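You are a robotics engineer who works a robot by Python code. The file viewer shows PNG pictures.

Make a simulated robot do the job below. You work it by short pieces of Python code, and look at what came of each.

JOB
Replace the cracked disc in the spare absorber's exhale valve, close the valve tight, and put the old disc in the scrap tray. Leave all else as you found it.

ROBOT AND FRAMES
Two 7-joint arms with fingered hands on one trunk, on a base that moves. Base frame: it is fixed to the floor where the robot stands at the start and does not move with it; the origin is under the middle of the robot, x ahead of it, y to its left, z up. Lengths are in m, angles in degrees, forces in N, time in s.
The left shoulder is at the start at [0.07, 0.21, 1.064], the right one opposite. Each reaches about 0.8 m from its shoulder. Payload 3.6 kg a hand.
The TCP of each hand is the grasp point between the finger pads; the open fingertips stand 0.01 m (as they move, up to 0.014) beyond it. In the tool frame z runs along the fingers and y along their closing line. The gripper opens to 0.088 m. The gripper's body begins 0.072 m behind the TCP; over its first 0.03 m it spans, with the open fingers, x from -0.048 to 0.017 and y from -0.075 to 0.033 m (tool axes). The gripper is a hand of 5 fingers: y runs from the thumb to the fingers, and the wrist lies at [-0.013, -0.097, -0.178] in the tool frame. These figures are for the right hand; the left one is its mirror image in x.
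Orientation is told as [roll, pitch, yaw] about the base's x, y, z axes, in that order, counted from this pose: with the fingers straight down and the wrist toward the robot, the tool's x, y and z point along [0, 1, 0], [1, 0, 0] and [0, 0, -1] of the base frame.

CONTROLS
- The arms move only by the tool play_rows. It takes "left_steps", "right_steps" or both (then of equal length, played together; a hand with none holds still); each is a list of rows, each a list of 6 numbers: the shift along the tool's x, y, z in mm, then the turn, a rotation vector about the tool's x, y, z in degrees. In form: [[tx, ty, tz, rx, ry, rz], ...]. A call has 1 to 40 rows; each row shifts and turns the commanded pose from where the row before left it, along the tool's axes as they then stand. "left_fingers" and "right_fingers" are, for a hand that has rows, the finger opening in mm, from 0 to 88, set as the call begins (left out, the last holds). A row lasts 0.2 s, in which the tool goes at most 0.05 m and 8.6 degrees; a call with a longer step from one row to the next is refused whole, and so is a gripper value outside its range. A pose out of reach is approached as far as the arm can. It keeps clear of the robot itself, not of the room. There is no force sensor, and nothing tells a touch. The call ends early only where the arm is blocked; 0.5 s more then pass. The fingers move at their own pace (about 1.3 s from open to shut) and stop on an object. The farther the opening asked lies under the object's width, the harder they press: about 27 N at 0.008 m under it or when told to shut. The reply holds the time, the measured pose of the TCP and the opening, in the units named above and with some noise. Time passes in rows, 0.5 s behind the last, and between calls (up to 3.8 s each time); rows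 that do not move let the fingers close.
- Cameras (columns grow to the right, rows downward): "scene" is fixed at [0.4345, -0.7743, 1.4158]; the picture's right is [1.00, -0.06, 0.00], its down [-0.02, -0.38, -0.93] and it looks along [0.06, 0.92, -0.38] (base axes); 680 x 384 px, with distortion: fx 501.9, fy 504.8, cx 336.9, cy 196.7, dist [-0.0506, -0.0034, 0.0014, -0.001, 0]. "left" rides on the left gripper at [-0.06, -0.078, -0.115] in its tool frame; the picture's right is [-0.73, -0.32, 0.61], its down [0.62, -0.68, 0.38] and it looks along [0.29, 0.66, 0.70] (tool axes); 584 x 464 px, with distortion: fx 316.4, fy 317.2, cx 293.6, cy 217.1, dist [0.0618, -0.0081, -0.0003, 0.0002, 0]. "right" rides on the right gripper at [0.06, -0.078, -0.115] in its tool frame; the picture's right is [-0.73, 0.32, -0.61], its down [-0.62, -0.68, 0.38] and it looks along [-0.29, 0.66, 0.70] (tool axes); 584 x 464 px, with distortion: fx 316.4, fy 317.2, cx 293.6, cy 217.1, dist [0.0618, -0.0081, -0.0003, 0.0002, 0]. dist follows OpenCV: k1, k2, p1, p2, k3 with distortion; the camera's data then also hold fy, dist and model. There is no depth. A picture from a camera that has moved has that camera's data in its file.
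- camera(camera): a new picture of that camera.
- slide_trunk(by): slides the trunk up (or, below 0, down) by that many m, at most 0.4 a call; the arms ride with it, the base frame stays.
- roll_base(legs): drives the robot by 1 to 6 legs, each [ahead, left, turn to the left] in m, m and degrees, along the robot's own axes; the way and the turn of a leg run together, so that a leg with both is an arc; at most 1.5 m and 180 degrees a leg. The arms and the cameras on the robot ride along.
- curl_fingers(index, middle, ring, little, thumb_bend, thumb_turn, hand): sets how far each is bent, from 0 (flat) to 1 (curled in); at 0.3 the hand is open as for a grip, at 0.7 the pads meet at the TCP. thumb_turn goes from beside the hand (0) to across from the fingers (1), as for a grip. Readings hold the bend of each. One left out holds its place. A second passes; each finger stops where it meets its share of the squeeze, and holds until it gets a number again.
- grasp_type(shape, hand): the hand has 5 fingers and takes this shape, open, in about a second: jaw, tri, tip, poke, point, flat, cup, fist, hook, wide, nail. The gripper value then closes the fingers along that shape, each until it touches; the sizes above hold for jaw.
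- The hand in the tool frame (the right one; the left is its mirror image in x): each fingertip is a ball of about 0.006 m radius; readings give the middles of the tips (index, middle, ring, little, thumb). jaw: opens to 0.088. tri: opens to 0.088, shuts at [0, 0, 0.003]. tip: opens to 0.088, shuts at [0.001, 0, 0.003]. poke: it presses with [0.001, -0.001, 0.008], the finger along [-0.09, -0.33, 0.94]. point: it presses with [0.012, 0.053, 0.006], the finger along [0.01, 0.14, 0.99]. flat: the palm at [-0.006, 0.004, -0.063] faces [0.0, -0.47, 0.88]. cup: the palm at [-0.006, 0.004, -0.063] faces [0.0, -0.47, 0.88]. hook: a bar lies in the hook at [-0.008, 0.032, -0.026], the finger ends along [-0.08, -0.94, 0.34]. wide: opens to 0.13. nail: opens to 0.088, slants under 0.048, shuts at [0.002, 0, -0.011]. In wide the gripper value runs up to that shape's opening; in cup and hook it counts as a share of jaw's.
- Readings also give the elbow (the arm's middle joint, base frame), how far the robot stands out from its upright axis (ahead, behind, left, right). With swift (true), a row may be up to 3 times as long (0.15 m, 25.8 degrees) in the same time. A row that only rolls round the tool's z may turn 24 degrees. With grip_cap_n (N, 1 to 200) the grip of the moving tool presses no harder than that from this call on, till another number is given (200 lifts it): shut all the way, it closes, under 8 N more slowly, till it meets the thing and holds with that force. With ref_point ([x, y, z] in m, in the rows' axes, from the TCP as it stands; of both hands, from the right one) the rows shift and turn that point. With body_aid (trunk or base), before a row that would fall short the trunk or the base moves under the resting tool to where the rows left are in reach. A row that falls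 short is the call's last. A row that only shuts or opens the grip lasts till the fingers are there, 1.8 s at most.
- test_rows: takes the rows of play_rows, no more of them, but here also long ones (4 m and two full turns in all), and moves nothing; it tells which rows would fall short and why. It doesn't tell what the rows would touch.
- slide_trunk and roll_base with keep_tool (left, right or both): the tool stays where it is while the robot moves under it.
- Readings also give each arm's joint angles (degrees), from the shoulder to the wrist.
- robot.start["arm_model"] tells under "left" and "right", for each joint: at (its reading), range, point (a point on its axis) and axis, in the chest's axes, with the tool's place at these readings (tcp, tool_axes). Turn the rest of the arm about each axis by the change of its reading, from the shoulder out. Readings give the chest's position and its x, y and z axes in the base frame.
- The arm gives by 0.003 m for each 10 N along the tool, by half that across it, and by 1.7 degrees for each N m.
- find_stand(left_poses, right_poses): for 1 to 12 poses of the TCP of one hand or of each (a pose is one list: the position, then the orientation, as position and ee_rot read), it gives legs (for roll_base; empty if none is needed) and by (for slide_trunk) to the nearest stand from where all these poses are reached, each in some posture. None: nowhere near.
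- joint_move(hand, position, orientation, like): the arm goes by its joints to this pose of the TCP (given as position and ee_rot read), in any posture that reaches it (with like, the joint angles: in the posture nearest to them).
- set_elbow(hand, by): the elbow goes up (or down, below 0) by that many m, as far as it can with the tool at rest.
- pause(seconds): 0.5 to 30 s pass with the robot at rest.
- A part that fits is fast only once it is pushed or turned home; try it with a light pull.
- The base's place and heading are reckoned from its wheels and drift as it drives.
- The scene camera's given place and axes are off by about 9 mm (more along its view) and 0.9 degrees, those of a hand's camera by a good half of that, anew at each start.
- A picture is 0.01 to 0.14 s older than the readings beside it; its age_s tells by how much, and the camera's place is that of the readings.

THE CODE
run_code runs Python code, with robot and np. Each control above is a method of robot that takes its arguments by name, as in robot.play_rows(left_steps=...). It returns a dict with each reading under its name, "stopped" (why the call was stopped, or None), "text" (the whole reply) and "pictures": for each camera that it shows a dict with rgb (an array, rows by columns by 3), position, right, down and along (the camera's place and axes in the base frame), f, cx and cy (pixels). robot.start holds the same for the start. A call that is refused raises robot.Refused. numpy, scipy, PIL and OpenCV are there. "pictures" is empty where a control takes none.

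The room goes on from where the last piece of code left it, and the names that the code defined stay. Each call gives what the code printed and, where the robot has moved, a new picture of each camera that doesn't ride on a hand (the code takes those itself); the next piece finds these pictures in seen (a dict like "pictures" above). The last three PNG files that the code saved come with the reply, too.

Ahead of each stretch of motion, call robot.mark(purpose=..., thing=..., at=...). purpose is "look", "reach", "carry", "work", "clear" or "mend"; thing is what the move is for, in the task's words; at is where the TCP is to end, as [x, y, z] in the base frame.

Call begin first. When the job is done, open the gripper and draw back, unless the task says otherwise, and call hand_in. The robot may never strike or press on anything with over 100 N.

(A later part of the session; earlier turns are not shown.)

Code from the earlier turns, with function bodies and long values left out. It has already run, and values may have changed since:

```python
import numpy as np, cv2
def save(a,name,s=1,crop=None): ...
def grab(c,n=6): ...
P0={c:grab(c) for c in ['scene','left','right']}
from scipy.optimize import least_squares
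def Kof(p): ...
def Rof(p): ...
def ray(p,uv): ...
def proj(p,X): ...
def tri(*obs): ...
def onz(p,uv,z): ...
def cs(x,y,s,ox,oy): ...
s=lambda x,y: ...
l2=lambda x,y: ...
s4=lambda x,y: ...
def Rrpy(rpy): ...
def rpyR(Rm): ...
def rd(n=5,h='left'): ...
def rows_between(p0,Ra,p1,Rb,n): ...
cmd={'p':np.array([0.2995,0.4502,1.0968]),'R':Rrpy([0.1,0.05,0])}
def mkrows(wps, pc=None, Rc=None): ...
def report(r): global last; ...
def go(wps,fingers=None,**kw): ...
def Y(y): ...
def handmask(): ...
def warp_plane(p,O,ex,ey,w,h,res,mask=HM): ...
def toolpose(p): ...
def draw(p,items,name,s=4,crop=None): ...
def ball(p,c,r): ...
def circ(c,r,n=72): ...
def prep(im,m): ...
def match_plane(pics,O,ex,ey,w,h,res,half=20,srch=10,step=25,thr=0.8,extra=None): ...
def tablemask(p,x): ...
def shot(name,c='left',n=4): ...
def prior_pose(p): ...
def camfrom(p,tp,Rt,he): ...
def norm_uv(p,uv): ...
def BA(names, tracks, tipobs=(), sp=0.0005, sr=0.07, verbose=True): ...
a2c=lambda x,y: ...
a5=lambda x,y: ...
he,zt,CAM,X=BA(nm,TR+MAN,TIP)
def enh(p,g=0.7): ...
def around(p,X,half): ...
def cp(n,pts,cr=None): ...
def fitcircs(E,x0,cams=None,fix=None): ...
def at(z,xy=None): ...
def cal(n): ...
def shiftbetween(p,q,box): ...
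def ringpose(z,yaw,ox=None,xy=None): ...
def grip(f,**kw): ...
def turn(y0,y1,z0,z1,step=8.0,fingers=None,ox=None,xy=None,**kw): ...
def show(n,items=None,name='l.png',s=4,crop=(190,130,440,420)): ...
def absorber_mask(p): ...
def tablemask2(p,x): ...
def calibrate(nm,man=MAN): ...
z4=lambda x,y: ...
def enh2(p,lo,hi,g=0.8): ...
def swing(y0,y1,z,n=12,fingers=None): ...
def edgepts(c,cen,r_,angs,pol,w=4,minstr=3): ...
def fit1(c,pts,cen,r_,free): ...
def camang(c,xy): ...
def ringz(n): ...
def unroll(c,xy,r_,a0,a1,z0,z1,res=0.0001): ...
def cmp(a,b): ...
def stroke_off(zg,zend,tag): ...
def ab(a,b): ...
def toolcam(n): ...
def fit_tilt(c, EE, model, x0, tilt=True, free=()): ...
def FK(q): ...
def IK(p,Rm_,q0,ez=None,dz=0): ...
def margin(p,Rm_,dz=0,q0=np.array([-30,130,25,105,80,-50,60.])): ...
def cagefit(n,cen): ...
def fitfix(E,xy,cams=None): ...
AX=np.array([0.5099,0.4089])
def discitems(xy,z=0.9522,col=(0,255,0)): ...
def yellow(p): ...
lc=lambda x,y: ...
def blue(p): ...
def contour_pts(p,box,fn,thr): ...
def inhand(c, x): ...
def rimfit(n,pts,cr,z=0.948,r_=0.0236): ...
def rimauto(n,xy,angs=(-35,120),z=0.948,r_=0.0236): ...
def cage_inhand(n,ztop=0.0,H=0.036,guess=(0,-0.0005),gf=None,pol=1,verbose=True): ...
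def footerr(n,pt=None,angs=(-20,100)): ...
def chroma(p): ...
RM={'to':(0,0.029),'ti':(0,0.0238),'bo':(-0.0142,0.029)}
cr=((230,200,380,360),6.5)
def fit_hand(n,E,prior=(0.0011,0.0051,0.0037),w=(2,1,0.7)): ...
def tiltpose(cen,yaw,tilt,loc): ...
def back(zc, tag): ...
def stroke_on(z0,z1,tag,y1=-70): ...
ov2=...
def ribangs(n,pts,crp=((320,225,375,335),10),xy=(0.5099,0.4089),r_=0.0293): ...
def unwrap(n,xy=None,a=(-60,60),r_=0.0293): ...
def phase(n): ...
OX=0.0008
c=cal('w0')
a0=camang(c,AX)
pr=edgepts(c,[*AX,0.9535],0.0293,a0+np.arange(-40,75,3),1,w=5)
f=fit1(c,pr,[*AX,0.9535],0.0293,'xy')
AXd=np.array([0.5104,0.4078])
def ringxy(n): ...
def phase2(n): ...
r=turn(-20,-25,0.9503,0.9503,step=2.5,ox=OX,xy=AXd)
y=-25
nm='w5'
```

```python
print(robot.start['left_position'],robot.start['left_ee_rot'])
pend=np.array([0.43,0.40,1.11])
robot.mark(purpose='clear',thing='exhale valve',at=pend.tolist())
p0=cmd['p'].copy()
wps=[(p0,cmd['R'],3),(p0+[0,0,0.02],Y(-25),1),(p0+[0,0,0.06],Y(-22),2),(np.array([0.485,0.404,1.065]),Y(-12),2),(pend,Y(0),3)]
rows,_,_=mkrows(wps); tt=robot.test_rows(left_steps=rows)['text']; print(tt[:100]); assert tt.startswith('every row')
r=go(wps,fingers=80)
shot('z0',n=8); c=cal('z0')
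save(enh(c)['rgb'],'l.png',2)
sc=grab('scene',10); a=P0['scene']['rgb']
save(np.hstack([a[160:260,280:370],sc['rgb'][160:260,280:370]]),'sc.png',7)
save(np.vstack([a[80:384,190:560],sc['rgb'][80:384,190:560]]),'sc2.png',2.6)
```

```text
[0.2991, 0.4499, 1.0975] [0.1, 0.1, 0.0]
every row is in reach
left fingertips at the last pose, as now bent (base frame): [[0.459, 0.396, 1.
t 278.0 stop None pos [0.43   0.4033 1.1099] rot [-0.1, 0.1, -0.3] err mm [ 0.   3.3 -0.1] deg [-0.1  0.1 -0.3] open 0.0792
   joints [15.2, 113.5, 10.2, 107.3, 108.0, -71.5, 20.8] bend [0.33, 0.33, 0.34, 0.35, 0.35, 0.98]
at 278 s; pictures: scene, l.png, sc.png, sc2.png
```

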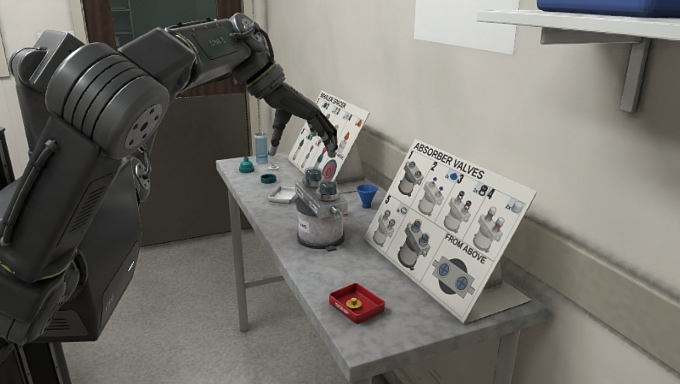

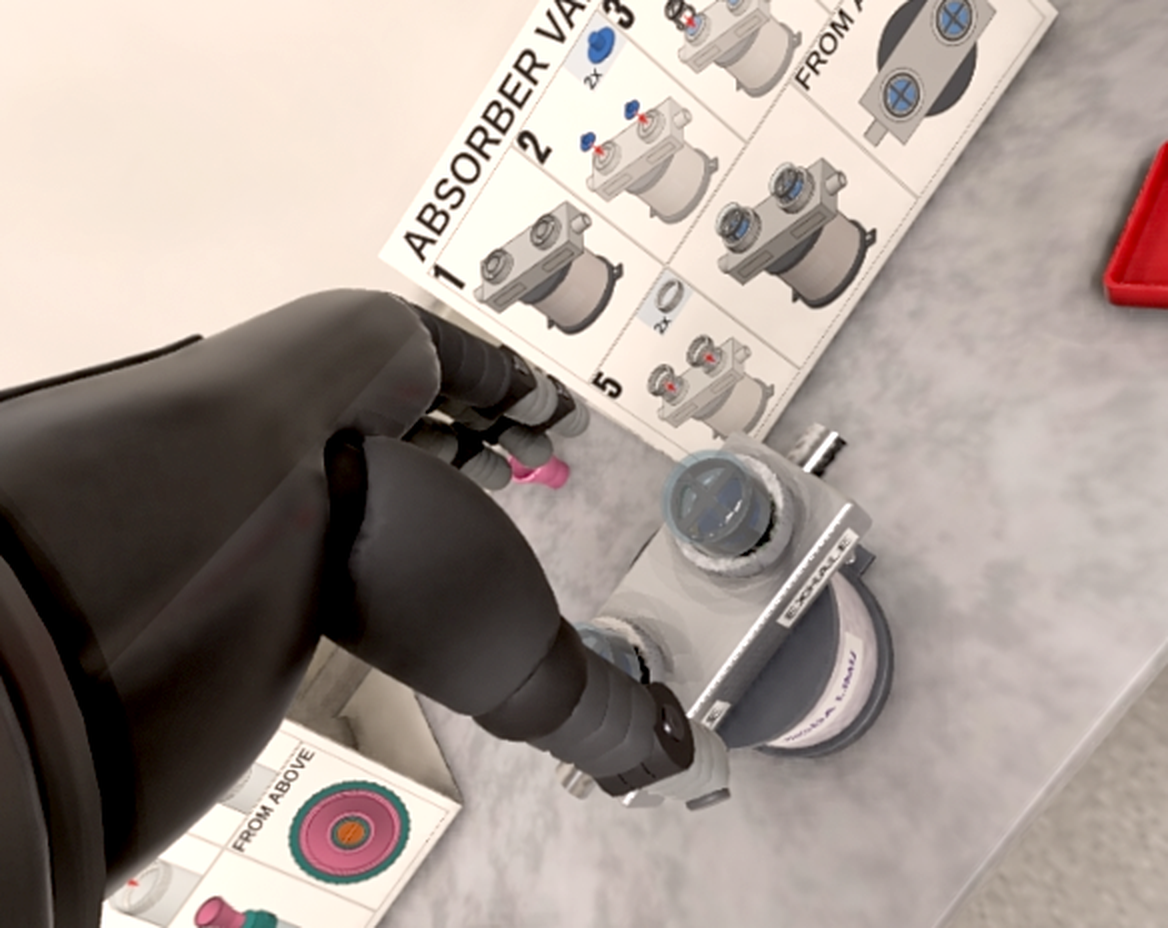

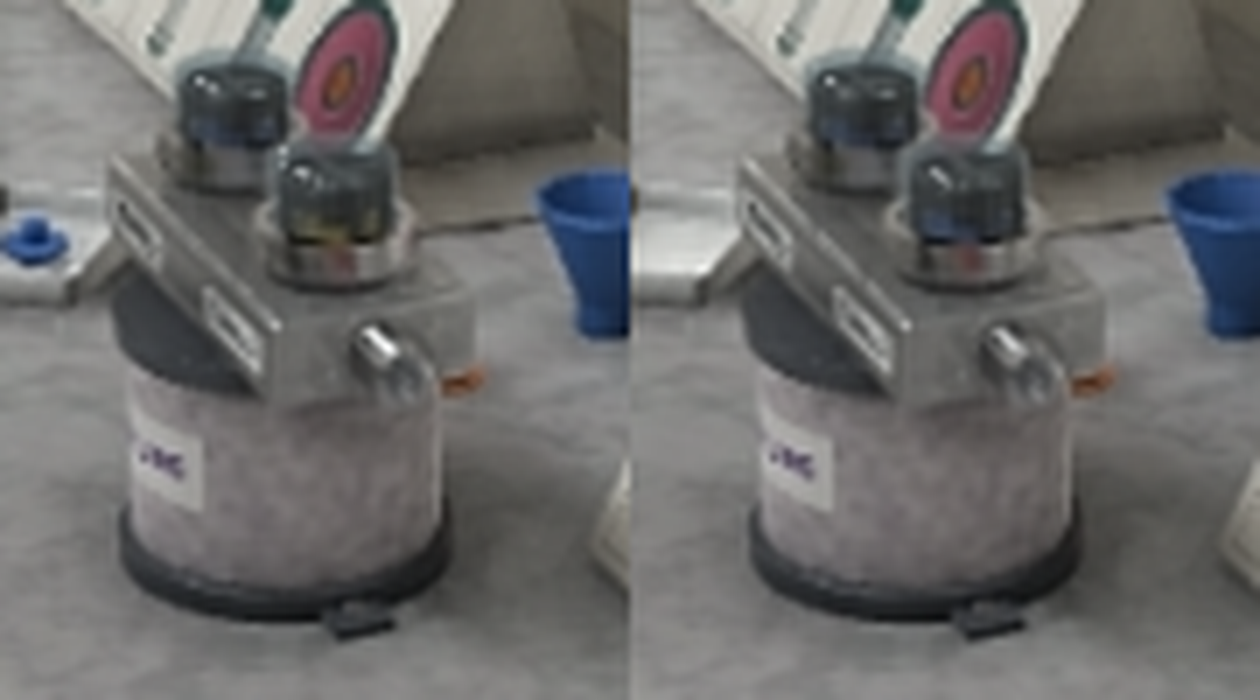

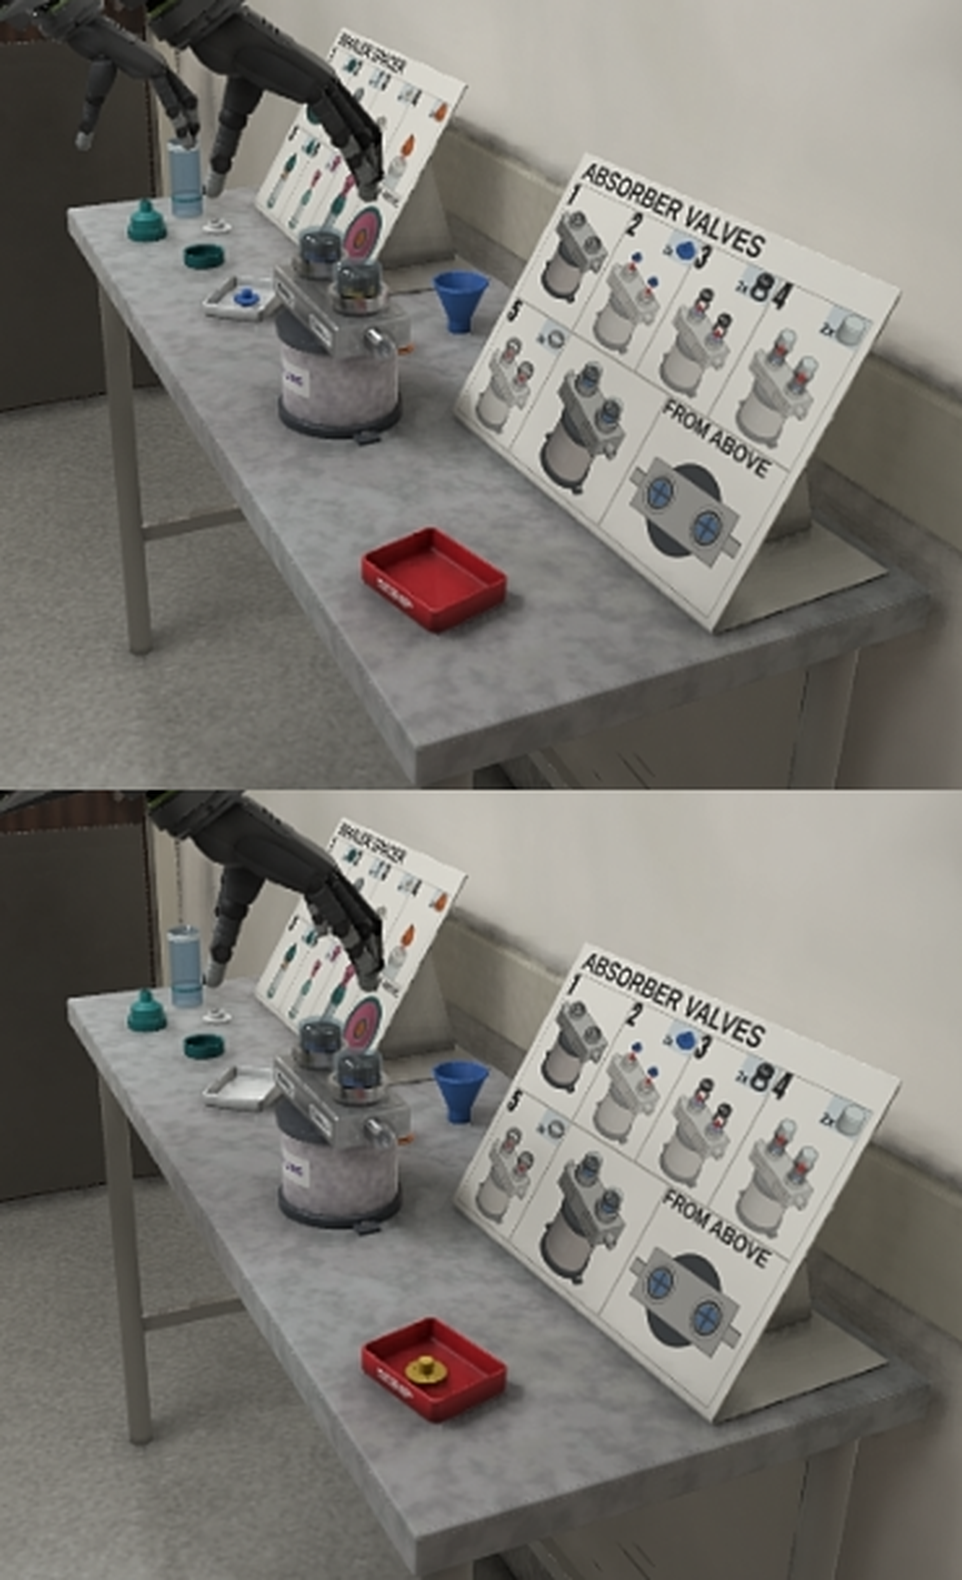

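```python
sc=grab('scene',20)
for nm,b in [('ring',(316,188,341,203)),('dome',(317,177,338,188)),('block/port',(315,203,348,220)),('inhale',(302,166,320,188)),('tray',(328,282,386,324))]:
    print(nm,shiftbetween(P0['scene'],sc,b))
save(np.hstack([enh(P0['scene'])['rgb'][165:210,298:346],enh(sc)['rgb'][165:210,298:346]]),'sc.png',14)
save(enh(CAM['z0'])['rgb'],'l.png',9,(315,210,420,305))
```

```text
ring (array([0.29, 0.01], dtype=float32), 0.949)
dome (array([0.02, 0.02], dtype=float32), 0.988)
block/port (array([-0.02,  0.08], dtype=float32), 0.963)
inhale (array([0.01, 0.01], dtype=float32), 0.999)
tray (array([-0.03, -0.01], dtype=float32), 0.97)
at 278 s; pictures: sc.png, l.png
```

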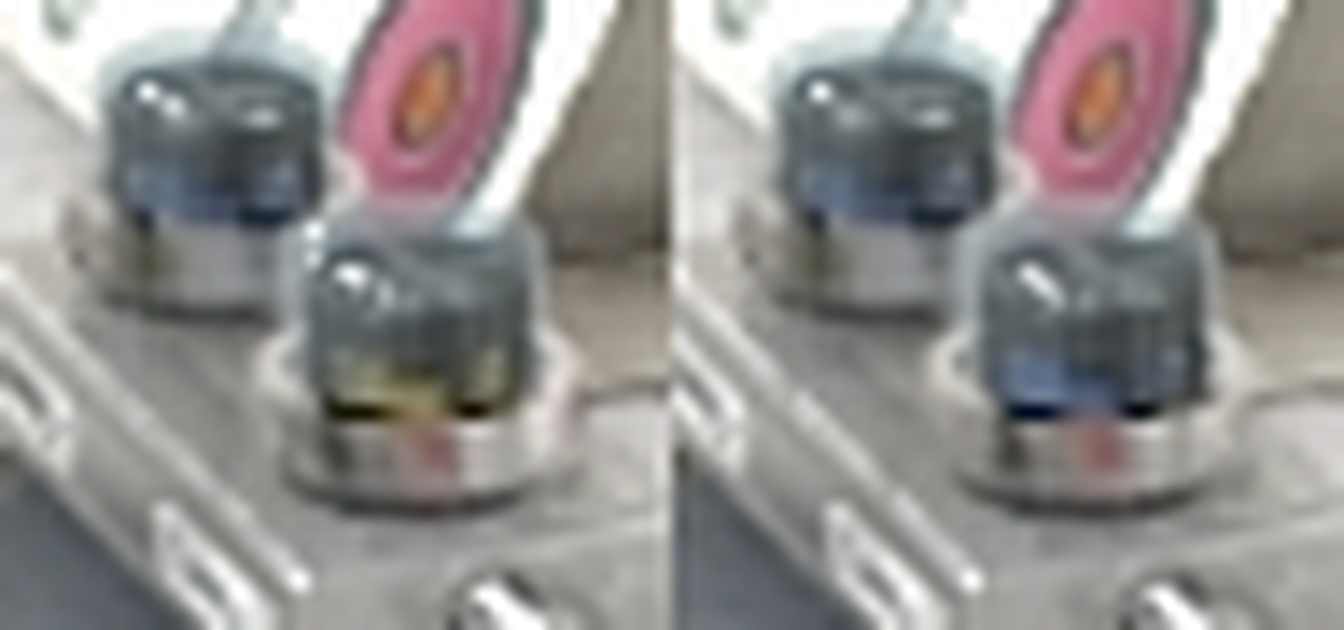

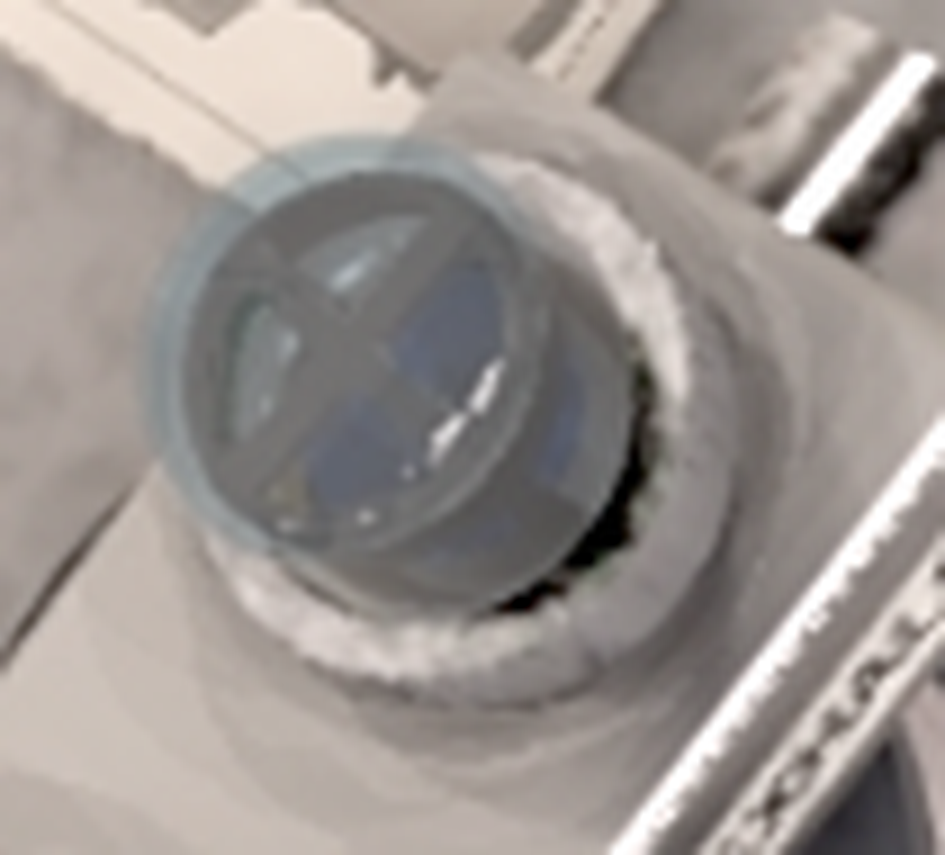

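Request:
hand_in()

```text
Handed in.
```

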